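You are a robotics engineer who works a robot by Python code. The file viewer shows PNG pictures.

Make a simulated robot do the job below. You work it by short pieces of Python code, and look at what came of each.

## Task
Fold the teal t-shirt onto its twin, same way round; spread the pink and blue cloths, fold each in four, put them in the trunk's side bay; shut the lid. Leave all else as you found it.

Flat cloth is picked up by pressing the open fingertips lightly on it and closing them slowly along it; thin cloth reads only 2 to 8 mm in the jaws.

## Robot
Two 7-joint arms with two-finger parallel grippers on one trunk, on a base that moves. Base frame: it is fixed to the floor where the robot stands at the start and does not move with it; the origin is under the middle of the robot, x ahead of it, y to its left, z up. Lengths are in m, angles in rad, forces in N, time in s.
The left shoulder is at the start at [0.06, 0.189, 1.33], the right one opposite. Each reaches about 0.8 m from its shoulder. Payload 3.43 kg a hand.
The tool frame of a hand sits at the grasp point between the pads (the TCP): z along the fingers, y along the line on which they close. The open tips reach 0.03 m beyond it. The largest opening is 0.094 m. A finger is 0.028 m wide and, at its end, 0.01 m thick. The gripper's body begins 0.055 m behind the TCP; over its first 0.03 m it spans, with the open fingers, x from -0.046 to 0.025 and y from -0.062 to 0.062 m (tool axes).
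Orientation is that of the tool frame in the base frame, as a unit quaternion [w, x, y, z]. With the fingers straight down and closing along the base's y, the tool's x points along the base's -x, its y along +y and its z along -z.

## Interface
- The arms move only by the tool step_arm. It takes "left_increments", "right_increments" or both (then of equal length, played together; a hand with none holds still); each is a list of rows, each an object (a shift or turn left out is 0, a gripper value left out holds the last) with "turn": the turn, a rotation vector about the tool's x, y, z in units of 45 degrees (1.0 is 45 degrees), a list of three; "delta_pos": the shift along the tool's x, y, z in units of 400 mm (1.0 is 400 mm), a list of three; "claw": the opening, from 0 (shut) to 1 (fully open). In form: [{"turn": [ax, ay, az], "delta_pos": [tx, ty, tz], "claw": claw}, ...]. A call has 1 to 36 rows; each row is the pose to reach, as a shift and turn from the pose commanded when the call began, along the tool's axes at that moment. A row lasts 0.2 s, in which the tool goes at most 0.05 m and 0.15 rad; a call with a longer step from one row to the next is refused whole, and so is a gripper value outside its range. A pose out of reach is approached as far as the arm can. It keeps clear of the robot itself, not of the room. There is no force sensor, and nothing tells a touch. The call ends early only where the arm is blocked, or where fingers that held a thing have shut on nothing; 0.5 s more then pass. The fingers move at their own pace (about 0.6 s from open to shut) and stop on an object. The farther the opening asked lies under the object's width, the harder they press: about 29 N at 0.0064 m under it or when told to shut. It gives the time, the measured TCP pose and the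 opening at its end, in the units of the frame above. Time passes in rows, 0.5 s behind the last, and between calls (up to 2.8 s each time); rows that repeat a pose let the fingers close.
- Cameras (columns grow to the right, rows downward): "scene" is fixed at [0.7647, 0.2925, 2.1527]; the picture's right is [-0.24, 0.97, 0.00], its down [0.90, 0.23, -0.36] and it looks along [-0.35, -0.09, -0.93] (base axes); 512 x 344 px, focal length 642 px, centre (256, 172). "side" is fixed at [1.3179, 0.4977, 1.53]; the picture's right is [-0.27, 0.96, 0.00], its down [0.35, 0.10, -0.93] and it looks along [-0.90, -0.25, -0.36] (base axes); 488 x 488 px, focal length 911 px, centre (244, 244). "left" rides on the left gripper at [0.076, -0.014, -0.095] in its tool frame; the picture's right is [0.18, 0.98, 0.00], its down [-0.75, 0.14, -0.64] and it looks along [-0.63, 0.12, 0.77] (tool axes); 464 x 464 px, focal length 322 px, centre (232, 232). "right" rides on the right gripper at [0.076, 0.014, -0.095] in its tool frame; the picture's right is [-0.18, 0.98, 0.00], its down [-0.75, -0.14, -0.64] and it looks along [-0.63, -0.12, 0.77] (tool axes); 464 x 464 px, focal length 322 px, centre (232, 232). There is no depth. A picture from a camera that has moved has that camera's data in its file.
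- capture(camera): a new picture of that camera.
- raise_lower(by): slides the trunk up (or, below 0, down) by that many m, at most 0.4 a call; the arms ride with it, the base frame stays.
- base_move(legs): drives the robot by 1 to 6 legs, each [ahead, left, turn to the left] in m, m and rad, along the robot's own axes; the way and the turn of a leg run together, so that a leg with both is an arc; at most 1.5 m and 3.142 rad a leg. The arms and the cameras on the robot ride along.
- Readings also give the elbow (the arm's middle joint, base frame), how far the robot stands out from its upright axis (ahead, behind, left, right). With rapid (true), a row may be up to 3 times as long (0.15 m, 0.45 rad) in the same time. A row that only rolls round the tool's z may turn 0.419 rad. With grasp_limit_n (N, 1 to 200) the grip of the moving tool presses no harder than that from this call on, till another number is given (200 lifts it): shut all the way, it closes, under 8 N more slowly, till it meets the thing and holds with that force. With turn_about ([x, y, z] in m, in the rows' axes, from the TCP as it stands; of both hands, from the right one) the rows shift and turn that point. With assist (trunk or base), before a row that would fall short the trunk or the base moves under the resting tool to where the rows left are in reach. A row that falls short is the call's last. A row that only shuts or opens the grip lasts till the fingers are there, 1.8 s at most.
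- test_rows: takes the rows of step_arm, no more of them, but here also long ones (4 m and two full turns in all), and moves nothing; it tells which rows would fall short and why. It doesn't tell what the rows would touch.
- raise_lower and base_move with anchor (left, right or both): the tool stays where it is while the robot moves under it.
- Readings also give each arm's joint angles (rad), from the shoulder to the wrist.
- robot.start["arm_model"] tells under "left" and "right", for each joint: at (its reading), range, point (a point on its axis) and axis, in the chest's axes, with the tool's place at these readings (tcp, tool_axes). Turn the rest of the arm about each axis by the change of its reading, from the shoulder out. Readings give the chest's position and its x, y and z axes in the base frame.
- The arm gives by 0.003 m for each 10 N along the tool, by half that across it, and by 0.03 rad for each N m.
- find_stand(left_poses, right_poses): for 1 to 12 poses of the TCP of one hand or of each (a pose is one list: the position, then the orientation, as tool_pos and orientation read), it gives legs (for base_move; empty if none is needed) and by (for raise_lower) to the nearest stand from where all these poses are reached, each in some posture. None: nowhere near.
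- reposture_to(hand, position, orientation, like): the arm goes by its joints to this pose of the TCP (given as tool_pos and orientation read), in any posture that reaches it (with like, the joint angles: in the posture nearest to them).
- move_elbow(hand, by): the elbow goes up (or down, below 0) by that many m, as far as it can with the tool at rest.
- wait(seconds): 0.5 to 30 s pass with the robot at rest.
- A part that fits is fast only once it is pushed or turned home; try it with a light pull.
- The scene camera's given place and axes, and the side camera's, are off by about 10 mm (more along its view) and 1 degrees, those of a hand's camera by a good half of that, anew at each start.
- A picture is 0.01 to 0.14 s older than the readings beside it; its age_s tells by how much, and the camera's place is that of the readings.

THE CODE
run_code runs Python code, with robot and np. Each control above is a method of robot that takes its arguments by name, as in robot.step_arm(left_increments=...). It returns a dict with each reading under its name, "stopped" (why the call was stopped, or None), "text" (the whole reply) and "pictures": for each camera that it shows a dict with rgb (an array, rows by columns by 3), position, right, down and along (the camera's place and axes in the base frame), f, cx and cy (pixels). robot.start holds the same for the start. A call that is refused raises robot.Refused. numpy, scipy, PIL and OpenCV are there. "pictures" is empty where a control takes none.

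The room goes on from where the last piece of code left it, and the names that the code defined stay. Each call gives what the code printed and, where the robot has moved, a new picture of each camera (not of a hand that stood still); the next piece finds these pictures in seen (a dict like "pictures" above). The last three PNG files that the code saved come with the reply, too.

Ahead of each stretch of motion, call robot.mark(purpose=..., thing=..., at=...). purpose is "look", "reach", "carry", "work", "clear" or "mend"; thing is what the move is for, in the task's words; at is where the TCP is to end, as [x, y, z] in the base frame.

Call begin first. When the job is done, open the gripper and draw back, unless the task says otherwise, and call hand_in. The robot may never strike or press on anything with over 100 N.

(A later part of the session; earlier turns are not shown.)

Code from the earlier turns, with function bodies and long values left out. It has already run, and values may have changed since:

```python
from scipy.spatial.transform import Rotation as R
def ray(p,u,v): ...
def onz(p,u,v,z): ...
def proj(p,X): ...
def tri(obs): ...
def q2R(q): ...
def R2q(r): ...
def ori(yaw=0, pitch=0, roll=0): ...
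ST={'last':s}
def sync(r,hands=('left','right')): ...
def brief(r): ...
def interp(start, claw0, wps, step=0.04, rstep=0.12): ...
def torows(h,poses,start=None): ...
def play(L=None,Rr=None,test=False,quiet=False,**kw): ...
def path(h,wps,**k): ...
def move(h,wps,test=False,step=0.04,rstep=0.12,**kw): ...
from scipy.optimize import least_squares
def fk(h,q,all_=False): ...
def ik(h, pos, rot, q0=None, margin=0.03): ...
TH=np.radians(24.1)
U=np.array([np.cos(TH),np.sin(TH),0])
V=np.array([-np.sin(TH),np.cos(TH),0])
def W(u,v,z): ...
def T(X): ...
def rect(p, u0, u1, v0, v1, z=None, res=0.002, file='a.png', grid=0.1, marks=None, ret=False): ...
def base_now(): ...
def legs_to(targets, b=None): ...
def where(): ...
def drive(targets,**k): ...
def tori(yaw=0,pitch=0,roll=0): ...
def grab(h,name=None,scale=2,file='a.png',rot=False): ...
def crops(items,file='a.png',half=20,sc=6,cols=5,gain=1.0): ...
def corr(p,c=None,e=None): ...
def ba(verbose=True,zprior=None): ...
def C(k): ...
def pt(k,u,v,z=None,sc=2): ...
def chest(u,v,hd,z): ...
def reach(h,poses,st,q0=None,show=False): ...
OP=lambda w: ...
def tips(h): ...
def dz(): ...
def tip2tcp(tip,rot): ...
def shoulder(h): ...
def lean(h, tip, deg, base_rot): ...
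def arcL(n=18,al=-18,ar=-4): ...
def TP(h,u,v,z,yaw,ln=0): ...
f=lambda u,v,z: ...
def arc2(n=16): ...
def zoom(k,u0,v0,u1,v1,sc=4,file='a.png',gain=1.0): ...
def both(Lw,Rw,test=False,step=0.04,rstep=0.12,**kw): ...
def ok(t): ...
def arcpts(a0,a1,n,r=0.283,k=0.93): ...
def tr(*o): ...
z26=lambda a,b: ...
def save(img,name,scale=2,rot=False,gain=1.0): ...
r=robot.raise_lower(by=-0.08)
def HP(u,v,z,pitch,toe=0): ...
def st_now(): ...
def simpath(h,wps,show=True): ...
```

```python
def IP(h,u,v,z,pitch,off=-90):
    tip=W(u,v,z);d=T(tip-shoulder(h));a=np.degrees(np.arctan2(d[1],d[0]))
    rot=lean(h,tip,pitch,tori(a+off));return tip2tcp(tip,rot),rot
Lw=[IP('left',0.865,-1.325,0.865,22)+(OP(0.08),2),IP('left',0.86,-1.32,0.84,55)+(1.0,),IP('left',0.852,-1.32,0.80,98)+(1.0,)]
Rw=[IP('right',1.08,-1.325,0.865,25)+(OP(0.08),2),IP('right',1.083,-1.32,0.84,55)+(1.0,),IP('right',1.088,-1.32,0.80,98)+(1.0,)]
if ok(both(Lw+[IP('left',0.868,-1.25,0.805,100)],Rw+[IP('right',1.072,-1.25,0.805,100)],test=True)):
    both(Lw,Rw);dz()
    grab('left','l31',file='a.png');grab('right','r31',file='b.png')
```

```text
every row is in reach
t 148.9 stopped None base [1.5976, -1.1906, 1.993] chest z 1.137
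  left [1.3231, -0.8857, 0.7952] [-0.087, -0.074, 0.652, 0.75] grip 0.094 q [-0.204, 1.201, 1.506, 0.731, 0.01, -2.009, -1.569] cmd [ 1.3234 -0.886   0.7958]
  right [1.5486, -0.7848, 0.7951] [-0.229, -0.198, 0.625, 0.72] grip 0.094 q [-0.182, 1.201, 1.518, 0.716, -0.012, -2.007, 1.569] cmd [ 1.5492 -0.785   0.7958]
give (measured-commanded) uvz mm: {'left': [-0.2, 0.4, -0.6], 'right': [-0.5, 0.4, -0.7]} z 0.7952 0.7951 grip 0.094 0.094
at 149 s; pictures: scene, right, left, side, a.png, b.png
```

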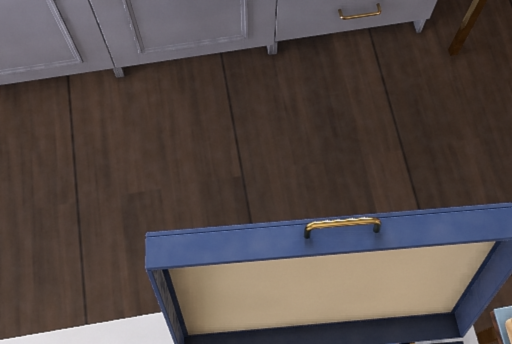

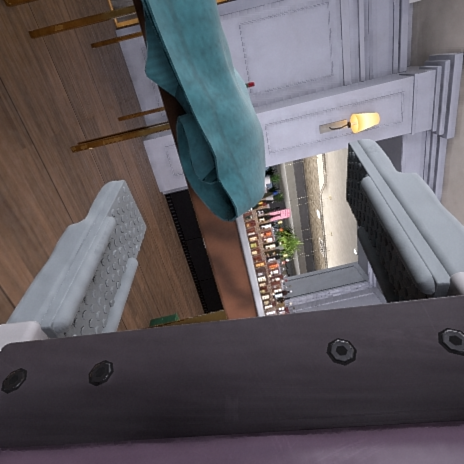

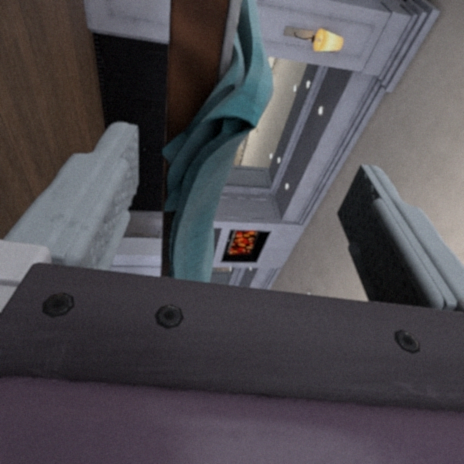

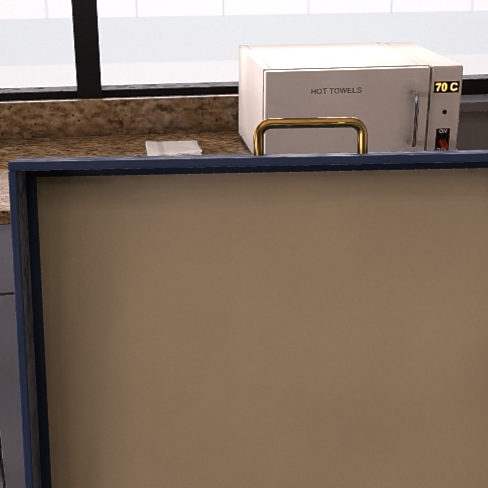

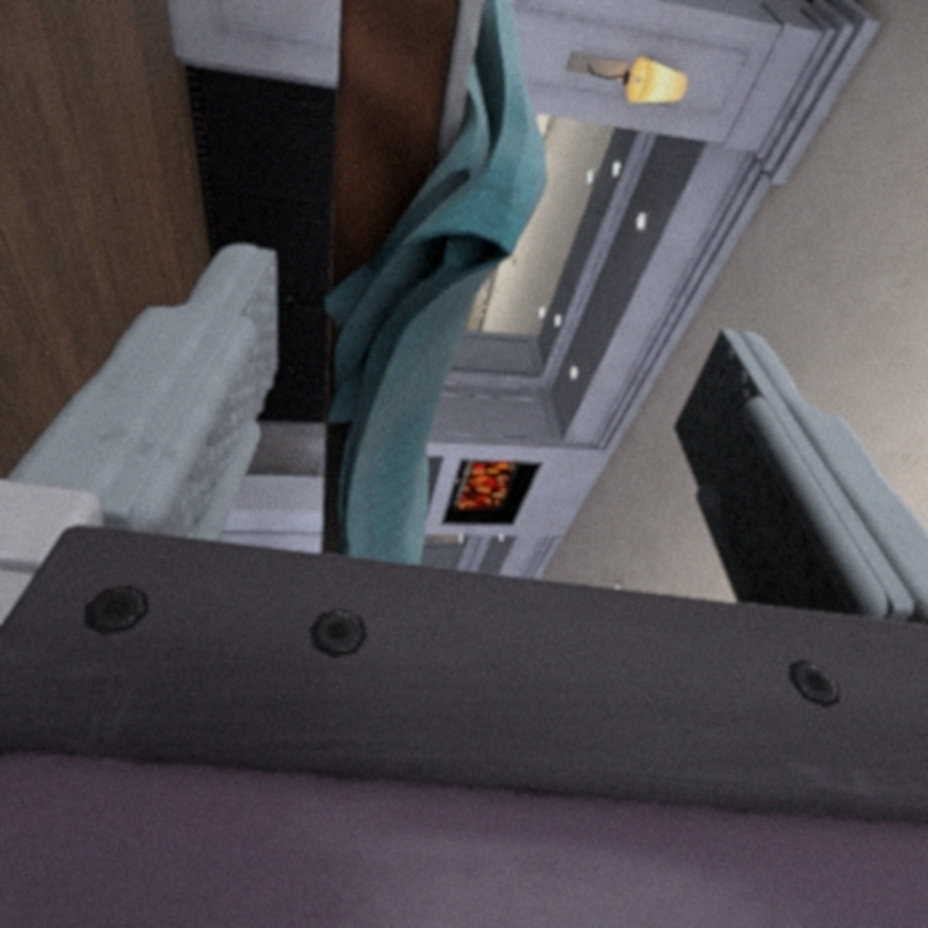

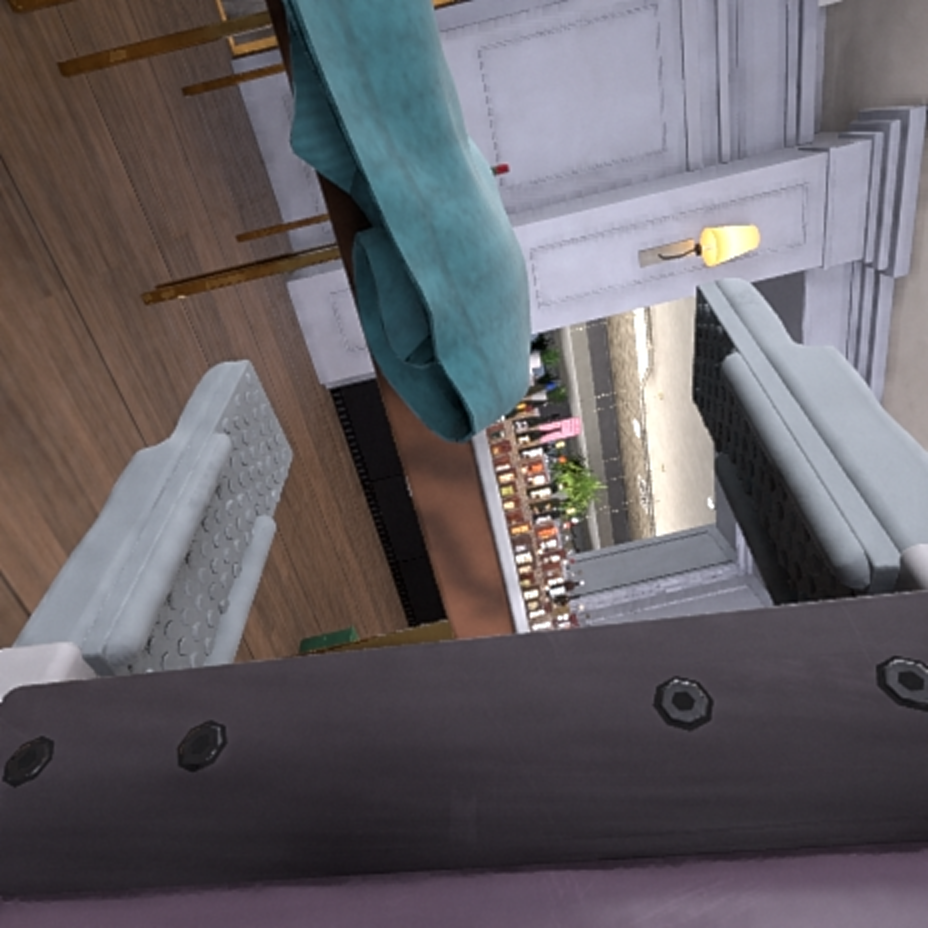

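```python
print('R collar tip',tr(('r31',146,74),('l31',166,210)),tr(('r31',146,74),('r30',240,22)))
print('L collar tip',tr(('l31',162.5,151.5),('l30',258,103)))
print('R hem corner',tr(('r31',235,220),('r30',259,161)))
print('L hem corner',tr(('l31',256.5,127.5),('l30',272,73)))
def onv(k,a,b,v):
    o,d=ray(C(k),a,b);t=(v-o@V)/(d@V);return T(o+t*d).round(4)
print('edge top L',onv('l31',230,0,-1.24),onv('l31',219,75,-1.24),'bottom',onv('l31',171,0,-1.24),onv('l31',162,270,-1.24))
print('edge top R',onv('r31',236,222,-1.24),onv('r31',257,315,-1.24),'bottom',onv('r31',190,195,-1.24),onv('r31',227,318,-1.24))
print('flap R',[onv('r31',a/2,b/2,-1.275) for a,b in[(355,235),(360,320),(410,365)]])
print('L shoulder corner',[onv('l31',470/2,172/2,v) for v in(-1.25,-1.26,-1.27)])
```

```text
R collar tip (array([ 1.0319, -1.1878,  0.7616]), array([0.0044, 0.0044])) (array([ 1.0327, -1.2797,  0.7702]), array([0.0009, 0.0009]))
L collar tip (array([ 0.8781, -1.2759,  0.7611]), array([0.0016, 0.0016]))
R hem corner (array([ 1.1143, -1.289 ,  0.7958]), array([0.0017, 0.0017]))
L hem corner (array([ 0.8444, -1.2939,  0.8053]), array([0.0009, 0.0009]))
edge top L [ 0.8112 -1.24    0.7903] [ 0.8489 -1.24    0.7911] bottom [ 0.8162 -1.24    0.7618] [ 1.0716 -1.24    0.7648]
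edge top R [ 1.1415 -1.24    0.797 ] [ 1.235  -1.24    0.7968] bottom [ 1.1126 -1.24    0.7696] [ 1.2306 -1.24    0.7706]
flap R [array([ 1.0567, -1.275 ,  0.7789]), array([ 1.0787, -1.275 ,  0.7739]), array([ 1.0948, -1.275 ,  0.7843])]
L shoulder corner [array([ 0.8489, -1.25  ,  0.7997]), array([ 0.8438, -1.26  ,  0.7977]), array([ 0.8387, -1.27  ,  0.7956])]
at 149 s; pictures: none, as the robot has not moved
```

```python
Lw=[IP('left',0.860,-1.295,0.793,99)+(1.0,2),IP('left',0.868,-1.255,0.794,100)+(1.0,3)]
Rw=[IP('right',1.073,-1.295,0.799,99)+(1.0,2),IP('right',1.063,-1.252,0.800,100)+(1.0,3)]
if ok(both(Lw,Rw,test=True)):
    both(Lw,Rw,quiet=True);dz()
    grab('left','l32',file='a.png');grab('right','r32',file='b.png')
```

```text
every row is in reach
give (measured-commanded) uvz mm: {'left': [0.1, 0.1, -0.6], 'right': [-0.4, 1.1, -0.6]} z 0.7882 0.7942 grip 0.094 0.094
at 150 s; pictures: scene, right, left, side, a.png, b.png
```

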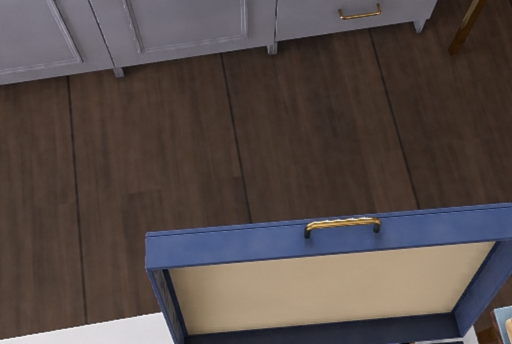

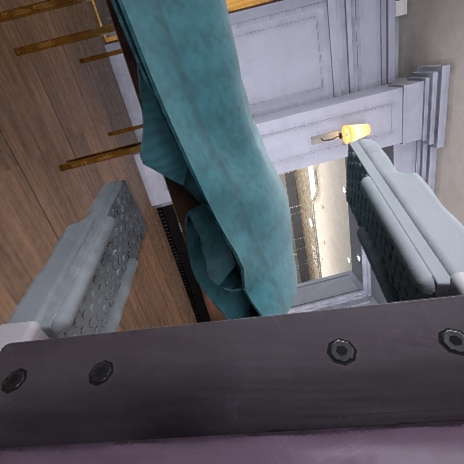

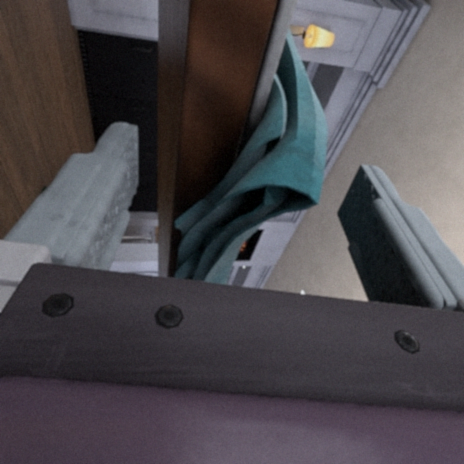

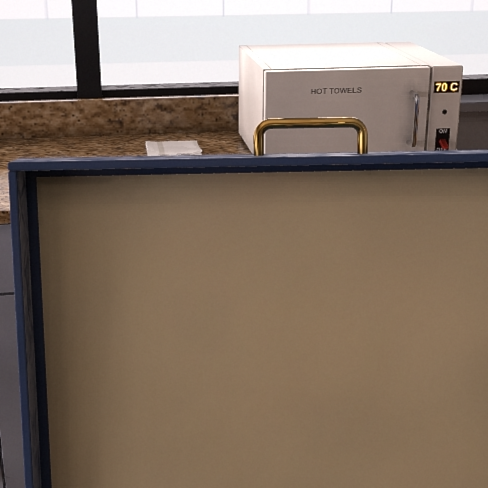

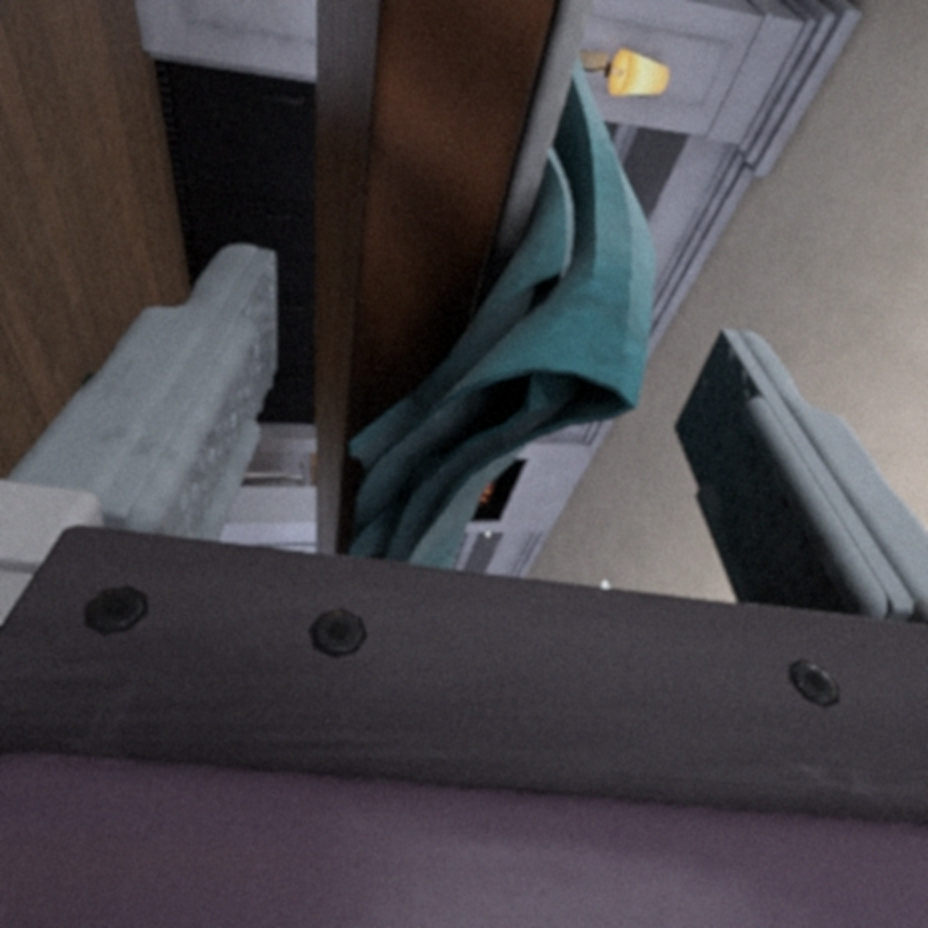

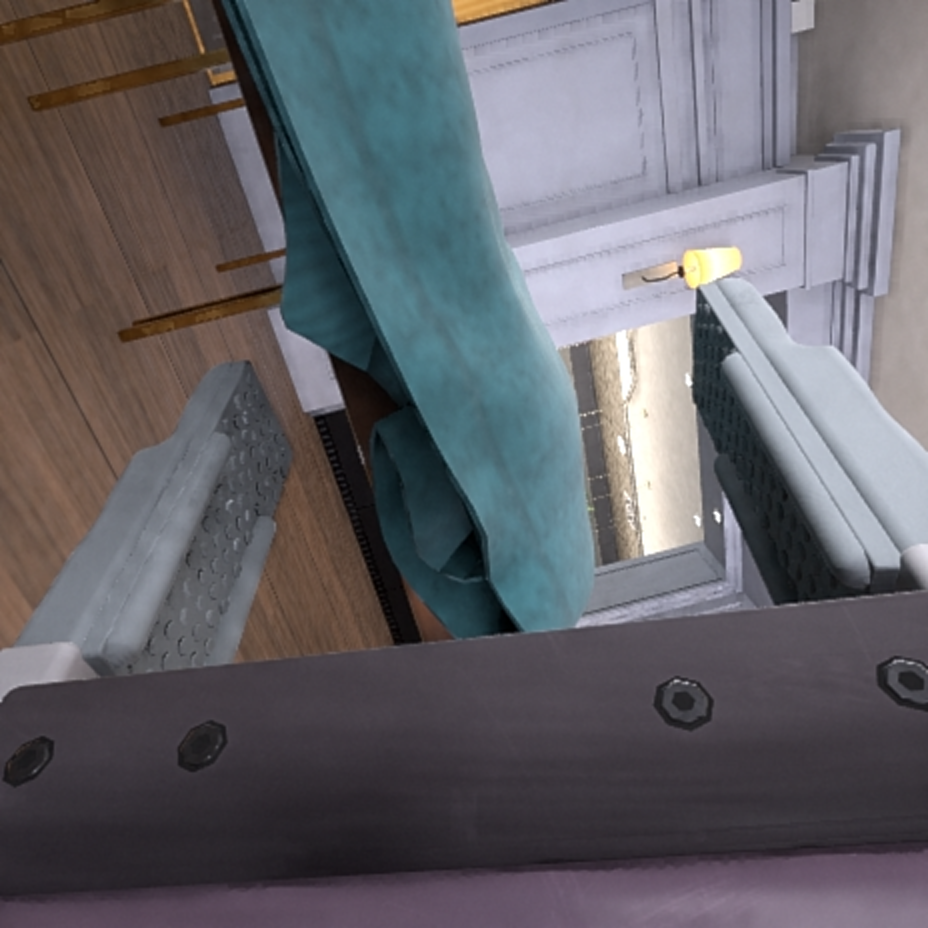

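```python
def line_u(obs):
    def f(x):
        out=[]
        for k,a,b in obs:
            o,d=ray(C(k),a/2,b/2);n=np.cross(d,U);n/=np.linalg.norm(n);out.append((W(0,x[0],x[1])-o)@n)
        return out
    o=least_squares(f,[-1.24,0.79]);return o.x.round(4),np.round(o.fun,4)
print('L top',line_u([('l32',555,0),('l32',490,260),('l31',460,0),('l31',438,150),('l30',714,0),('l30',676,116)]))
print('L bottom',line_u([('l32',378,0),('l32',350,420),('l31',342,0),('l31',333,280),('l30',660,0),('l30',640,110)]))
print('R top',line_u([('r31',474,445),('r31',514,630),('r30',640,400),('r30',648,610)]))
print('L tip',tr(('l32',175,222),('l31',162.5,151.5),('l30',258,103)),'R tip',tr(('r32',142,161),('r31',146,74),('r30',240,22)))
for h in('left','right'): print(h,np.round(tips(h),4).tolist())
```

```text
L top (array([-1.2412,  0.7905]), array([-0.0006,  0.0005, -0.0004,  0.0004, -0.0005,  0.0005]))
L bottom (array([-1.2384,  0.7628]), array([-0.0007,  0.0015, -0.001 ,  0.0001, -0.0024,  0.0025]))
R top (array([-1.2382,  0.7972]), array([ 0.0004, -0.0005, -0.0022,  0.0022]))
L tip (array([ 0.8781, -1.2761,  0.7612]), array([0.0004, 0.0014, 0.0018])) R tip (array([ 1.0332, -1.28  ,  0.7702]), array([0.001 , 0.0005, 0.0014]))
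left [[0.8534, -1.2603, 0.8397], [0.8563, -1.2442, 0.7472], [0.8798, -1.2656, 0.8396], [0.8827, -1.2496, 0.7471]]
right [[1.0514, -1.262, 0.8458], [1.0477, -1.2456, 0.7533], [1.0777, -1.2562, 0.8458], [1.0741, -1.2399, 0.7533]]
at 150 s; pictures: none, as the robot has not moved
```

```python
both([IP('left',0.868,-1.2485,0.800,99)+(OP(0.015),7),(None,None,0.0,3)],[IP('right',1.063,-1.2465,0.806,99)+(OP(0.015),7),(None,None,0.0,3)],quiet=True);dz()
grab('left','l33',file='a.png');grab('right','r33',file='b.png');
```

```text
give (measured-commanded) uvz mm: {'left': [0.1, -0.0, 0.1], 'right': [-0.3, 0.7, -0.0]} z 0.7954 0.8013 grip 0.0084 0.01
at 153 s; pictures: scene, right, left, side, a.png, b.png
```

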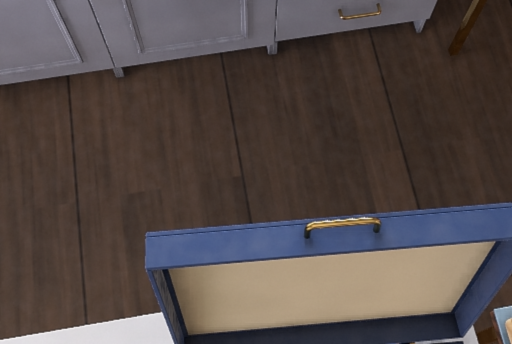

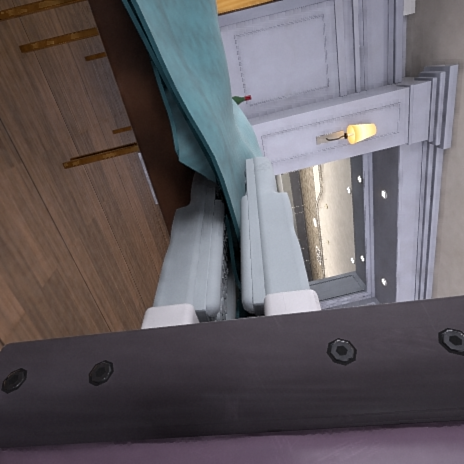

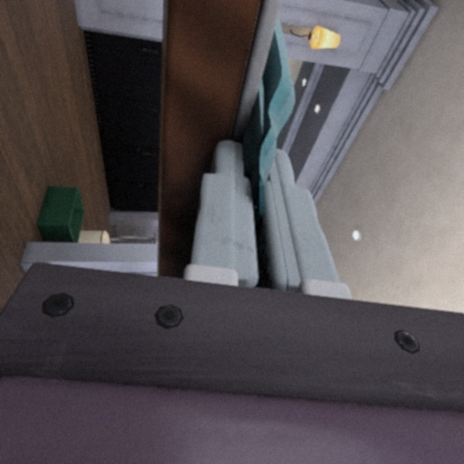

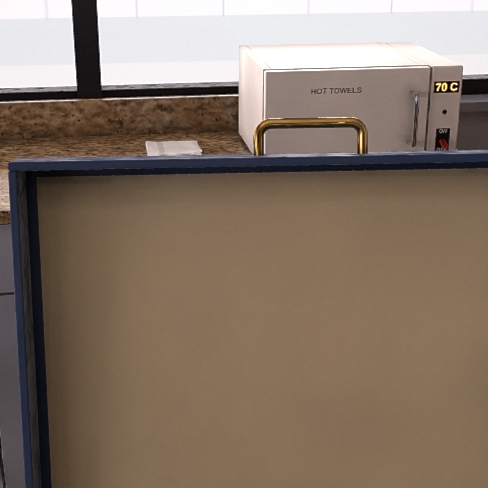

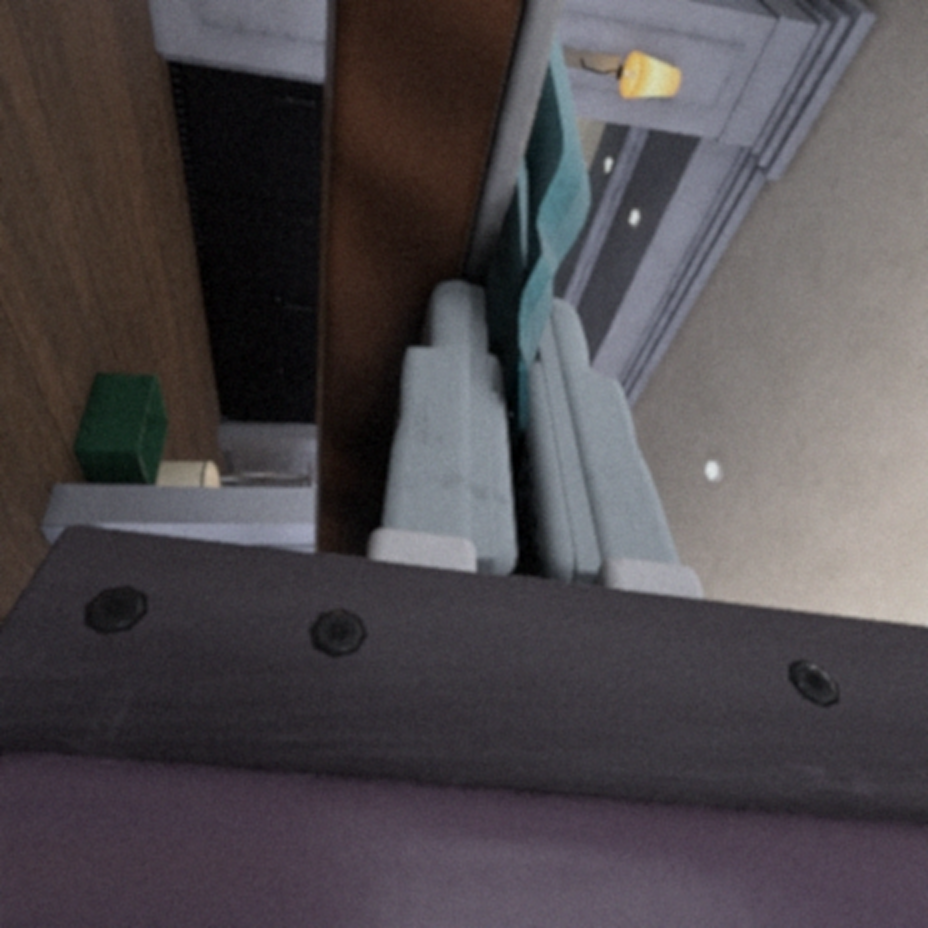

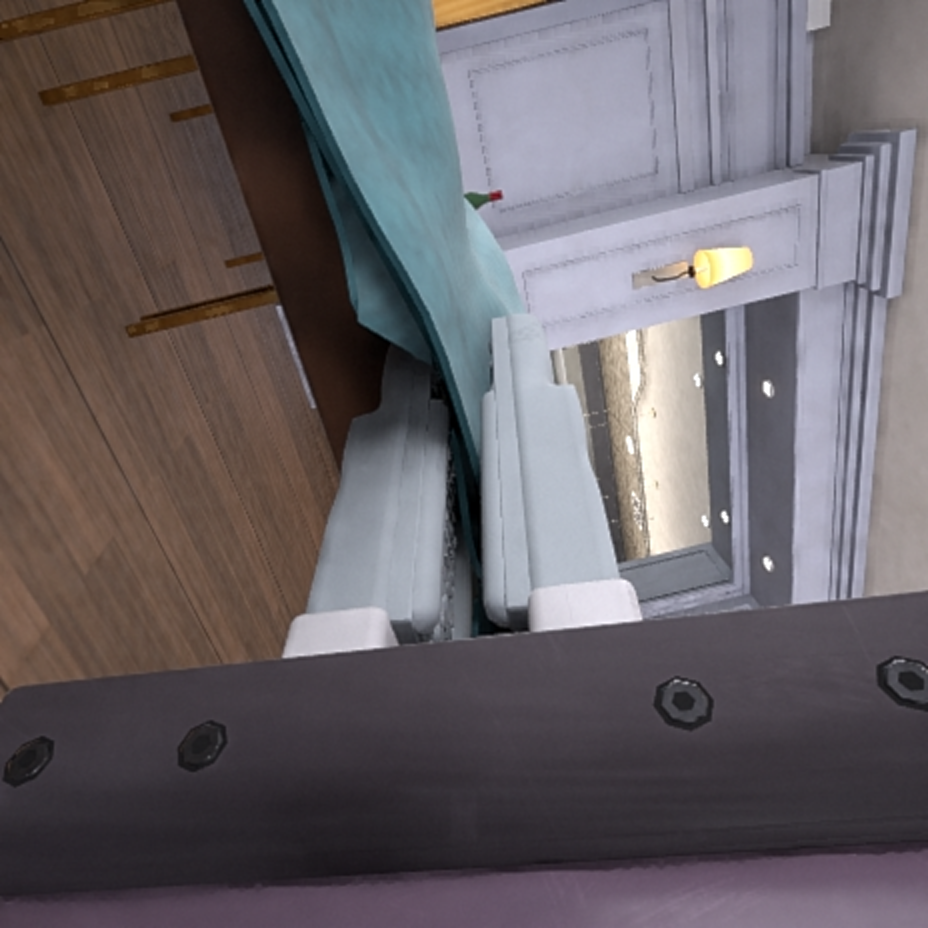

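```python
robot.mark(purpose='carry',thing='folded teal t-shirt',at=[float(x) for x in W(0.82,0.10,0.86)])
seq=[(-1.245,0.83,92),(-1.225,0.90,76),(-1.205,0.98,56),(-1.20,1.05,38)]
Lw=[IP('left',0.868,v,z,p)+(0.0,) for v,z,p in seq];Rw=[IP('right',1.063,v+0.002,z+0.005,p)+(0.0,) for v,z,p in seq]
if ok(both(Lw,Rw,test=True)):
    both(Lw,Rw,step=0.03);dz()
    grab('left','l34',file='a.png');grab('right','r34',file='b.png')
```

```text
every row is in reach
t 156.5 stopped None base [1.5976, -1.1906, 1.993] chest z 1.1441
  left [1.2866, -0.7591, 1.0734] [-0.038, -0.115, 0.939, 0.323] grip 0.008 q [-0.183, -0.033, 0.763, 1.606, 0.003, 0.143, -1.571] cmd [ 1.2868 -0.7589  1.0736]
  right [1.4694, -0.6739, 1.0776] [-0.101, -0.284, 0.901, 0.312] grip 0.01 q [-0.19, -0.098, 0.88, 1.503, 0.017, 0.187, 1.553] cmd [ 1.4702 -0.6746  1.0786]
give (measured-commanded) uvz mm: {'left': [-0.2, -0.1, -0.2], 'right': [-0.4, 1.0, -1.0]} z 1.0734 1.0776 grip 0.008 0.01
at 157 s; pictures: scene, right, left, side, a.png, b.png
```

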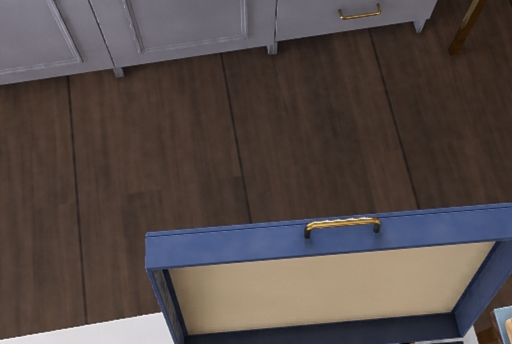

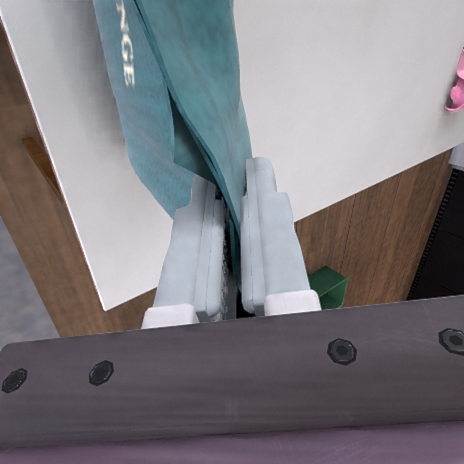

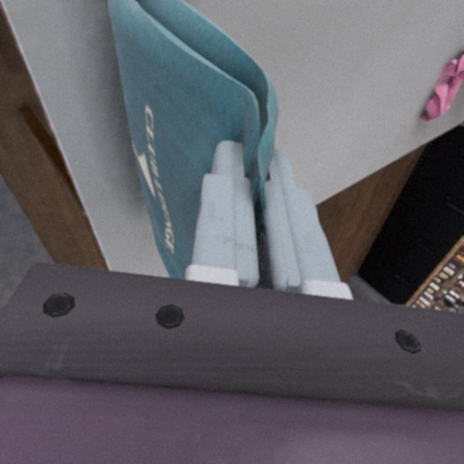

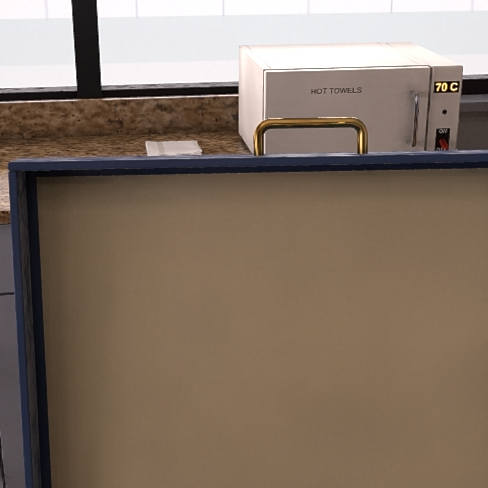

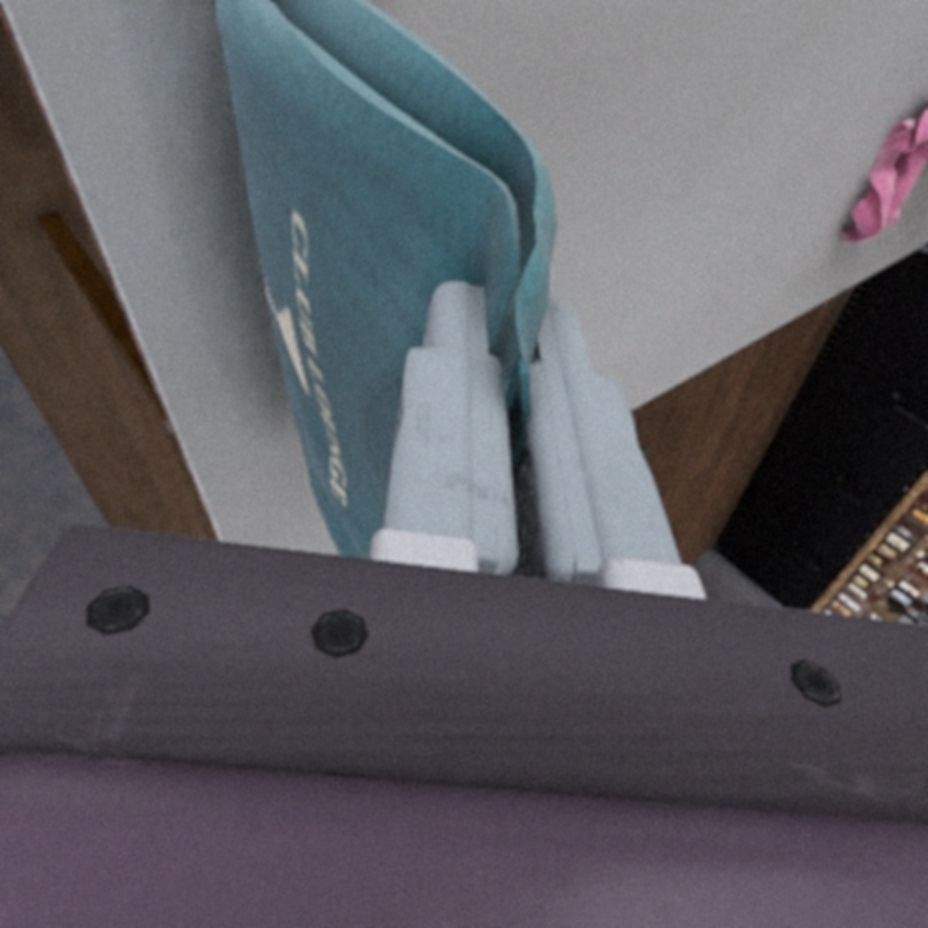

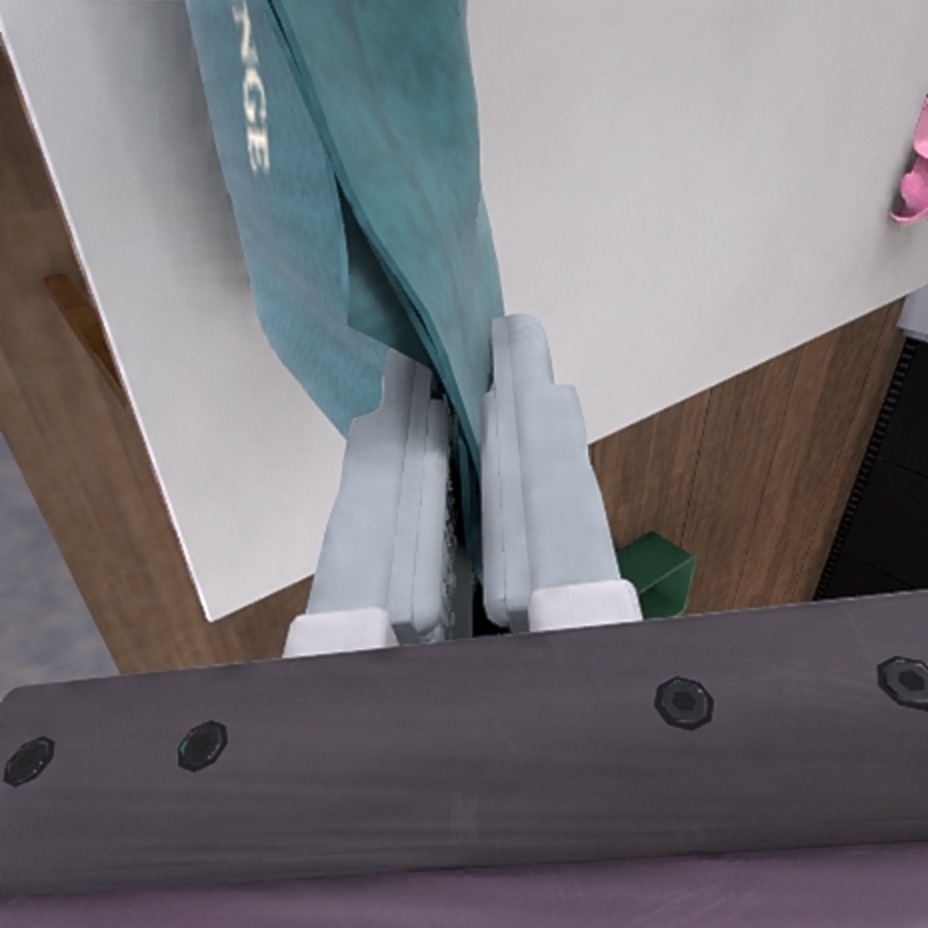

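```python
zoom('l3',100,40,400,290,4,'a.png',1.9)
zoom('l4',120,60,464,310,3.5,'b.png',1.9)
zoom('r11',210,120,464,320,4.5,'c.png',1.4)
```

```text
at 157 s; pictures: a.png, b.png, c.png
```

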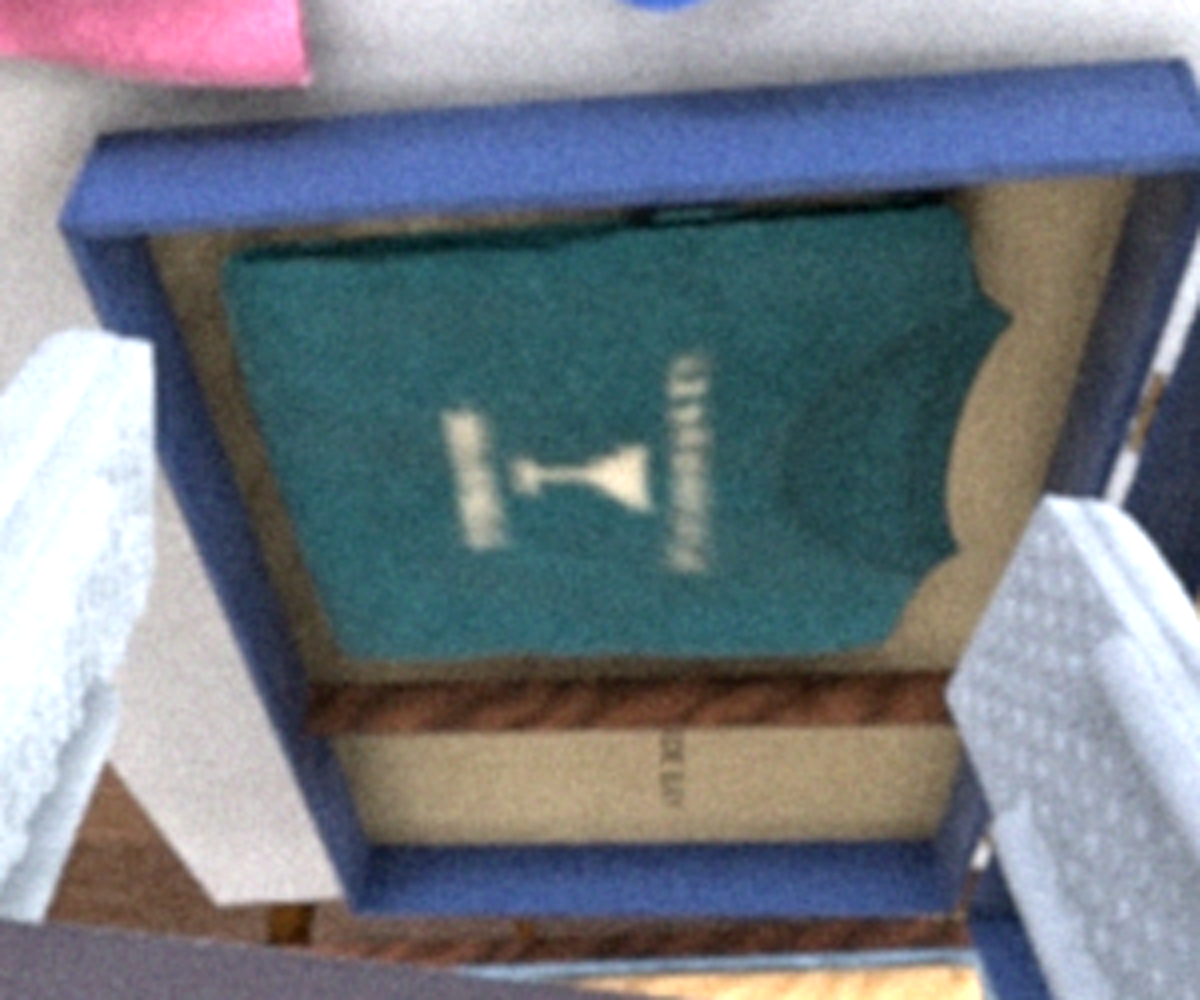

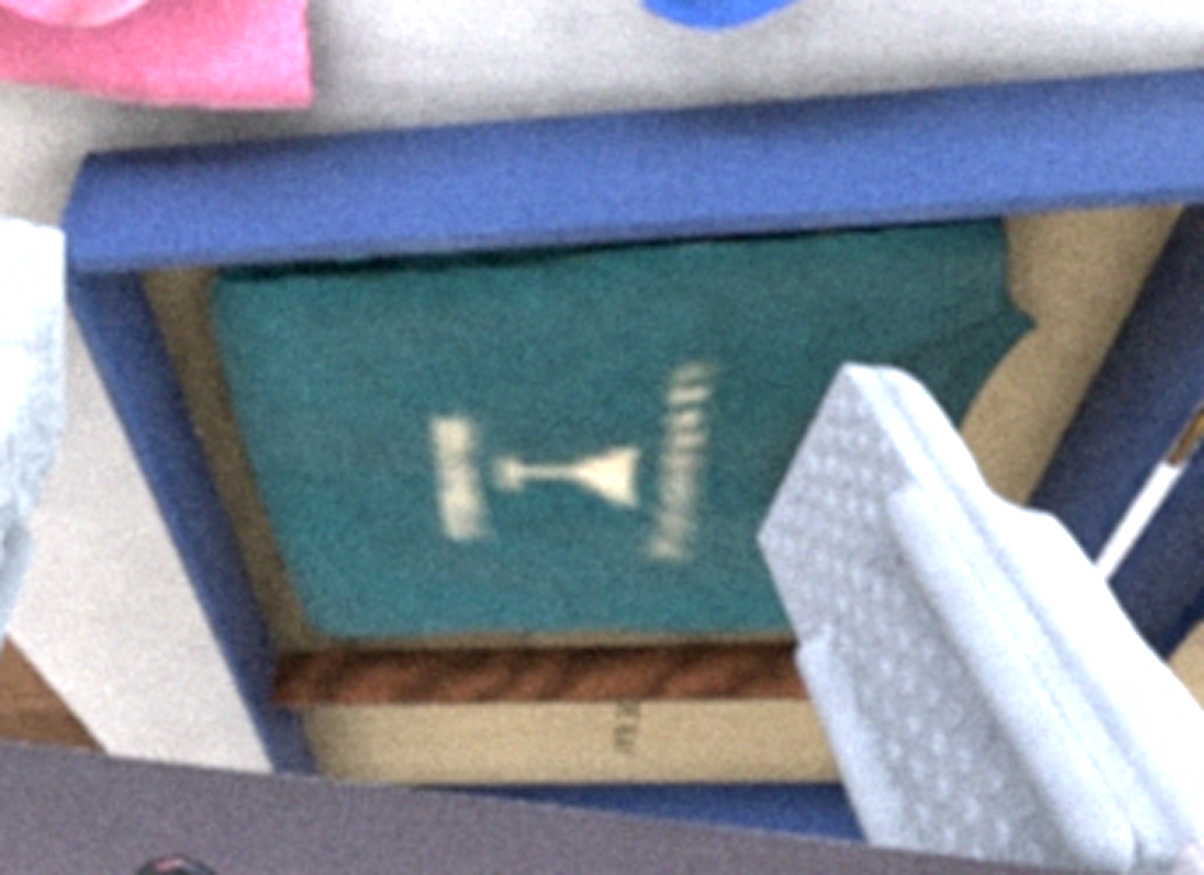

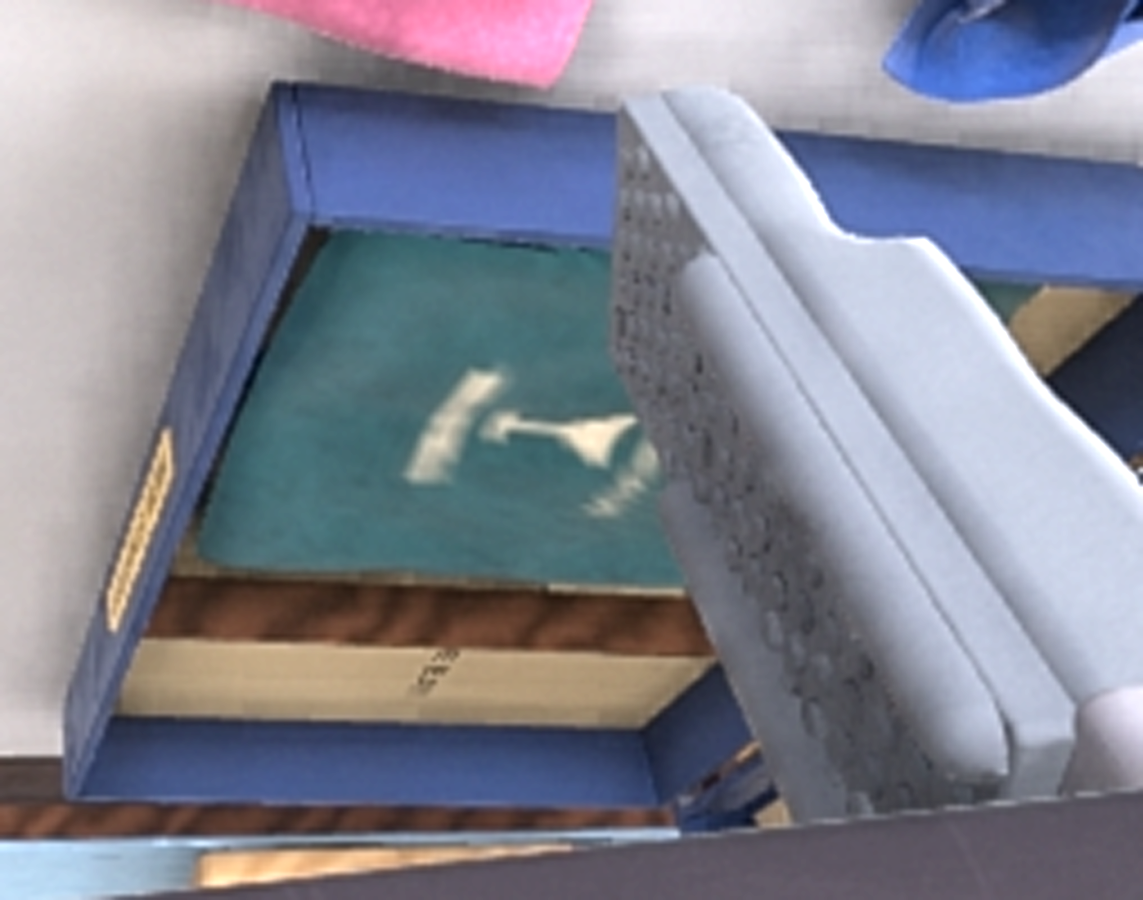

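```python
a3=lambda a,b:('l3',100+a/4,40+b/4);a4=lambda a,b:('l4',120+a/3.5,60+b/3.5);a11=lambda a,b:('r11',210+a/4.5,120+b/4.5)
for n,o in dict(FRb=[a3(100,137),a4(88,157),a11(275,84)],FRrim=[a3(62,222),a11(298,217),('o1',416.5,140.5)],FLrim=[a3(355,915),a11(65,797)],BLfloor=[a3(935,842),a11(640,732)],BLrim=[a3(965,915),a11(668,808)],
  foot=[a3(525,475),a4(508,470),a11(500,425)],gl=[a3(648,510),a4(632,505),a11(603,465)],foldL=[a3(340,655),a4(315,632),a11(198,555)],foldR=[a3(222,265),a4(212,285)],tip=[a3(1012,318),a4(1035,323)]).items(): print(n,tr(*o))
def TK(x,a,b,z):  # trunk frame: a from the front face toward the hinge, b from the right end toward the side bay
    u0,v0,ps=x[:3];return W(u0-a*np.cos(ps)+b*np.sin(ps),v0+a*np.sin(ps)+b*np.cos(ps),z)
def fb(x):
    D,Wd,H,zf,bd,hd=x[3:9];t=0.008;zt=0.798
    P=[((0,0,zt),[a3(100,137),a4(88,157),a11(275,84),('l2',285,281.5)]),((0,0,H),[a3(62,222),a11(298,217),('o1',416.5,140.5)]),((D,0,zt),[a3(1185,60),('l2',378.5,118.5)]),
       ((0,Wd,H),[a3(355,915),a11(65,797)]),((D,Wd,H),[a3(965,915),a11(668,808)]),((t,Wd-t,zf),[a3(368,845)]),((D-t,Wd-t,zf),[a3(935,842),a11(640,732)]),((0,Wd,zt),[a11(62,715)]),
       ((t,bd,zf),[a3(310,685),a4(278,655)]),((t,bd+0.008,hd),[a3(300,735),a4(272,705),a11(143,638)])]
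    return np.concatenate([proj(C(k),TK(x,*p))[0]-(a,b) for p,o in P for k,a,b in o])
o=least_squares(fb,[1.12,-0.2,0.075,0.435,0.56,0.87,0.808,0.35,0.85],loss='soft_l1');TX=o.x;print(TX.round(4),np.degrees(TX[2]),np.abs(o.fun).mean())
def toTK(uvz):
    du,dv=uvz[0]-TX[0],uvz[1]-TX[1];ps=TX[2];return np.array([-du*np.cos(ps)+dv*np.sin(ps),du*np.sin(ps)+dv*np.cos(ps),uvz[2]]).round(3)
for z in(0.815,0.825):
    print(z,[toTK(pt(*a3(a,b),z,sc=1))[:2].tolist() for a,b in[(222,265),(340,655),(957,205),(885,645),(1012,318),(958,550)]])
```

```text
FRb (array([ 1.1136, -0.2095,  0.8083]), array([0.0023, 0.0003, 0.0025]))
FRrim (array([ 1.1124, -0.2086,  0.8715]), array([0.0012, 0.0006, 0.0008]))
FLrim (array([1.1603, 0.3474, 0.8667]), array([0.0024, 0.0024]))
BLfloor (array([0.7407, 0.3632, 0.8183]), array([0.0013, 0.0013]))
BLrim (array([0.7254, 0.3815, 0.8686]), array([0.0007, 0.0007]))
foot (array([ 0.9696, -0.0205,  0.8239]), array([0.0022, 0.0018, 0.0008]))
gl (array([0.9105, 0.0042, 0.8311]), array([0.0021, 0.0014, 0.0015]))
foldL (array([1.101 , 0.1012, 0.8271]), array([0.0034, 0.0015, 0.0034]))
foldR (array([ 1.0809, -0.1508,  0.8201]), array([0.0004, 0.0004]))
tip (array([ 0.7382, -0.0654,  0.8051]), array([0.0005, 0.0005]))
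[ 1.1169 -0.2043  0.0792  0.4324  0.5506  0.868   0.816   0.3462  0.8495] 4.537746658585817 0.904925031592693
0.815 [[0.037, 0.053], [0.032, 0.322], [0.352, 0.046], [0.359, 0.324], [0.385, 0.102], [0.387, 0.246]]
0.825 [[0.042, 0.047], [0.036, 0.309], [0.349, 0.04], [0.356, 0.312], [0.383, 0.094], [0.384, 0.236]]
at 157 s; pictures: none, as the robot has not moved
```

```python
def K(a,b,z): return T(TK(TX,a,b,z))
HD=180-np.degrees(TX[2])
r=robot.raise_lower(by=0.11);sync(r)
Lw=[IP('left',0.868,-1.31,1.215,14)+(0.0,)];Rw=[IP('right',1.063,-1.308,1.22,14)+(0.0,)]
if not ok(both(Lw,Rw,test=True)):
    Lw=[IP('left',0.868,-1.31,1.205,22)+(0.0,)];Rw=[IP('right',1.063,-1.308,1.21,22)+(0.0,)]
if ok(both(Lw,Rw,test=True)):
    both(Lw,Rw,step=0.02);
    grab('left','l35',file='a.png');grab('right','r35',file='b.png')
print(K(-0.25,0.18,0),K(-0.55,0.18,0))
```

```text
every row is in reach
every row is in reach
t 160.9 stopped None base [1.5976, -1.1906, 1.993] chest z 1.2571
  left [1.3285, -0.8498, 1.2445] [-0.013, -0.098, 0.987, 0.124] grip 0.008 q [-0.237, -0.169, 0.593, 1.651, -0.007, 0.817, -1.553] cmd [ 1.3286 -0.8485  1.2441]
  right [1.5088, -0.7663, 1.2501] [-0.038, -0.327, 0.937, 0.114] grip 0.01 q [-0.248, -0.194, 0.653, 1.574, -0.003, 0.864, 1.571] cmd [ 1.5089 -0.7656  1.2491]
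[ 1.38033314 -0.04459896  0.        ] [ 1.67939277 -0.06833371  0.        ]
at 162 s; pictures: scene, right, left, side, a.png, b.png
```

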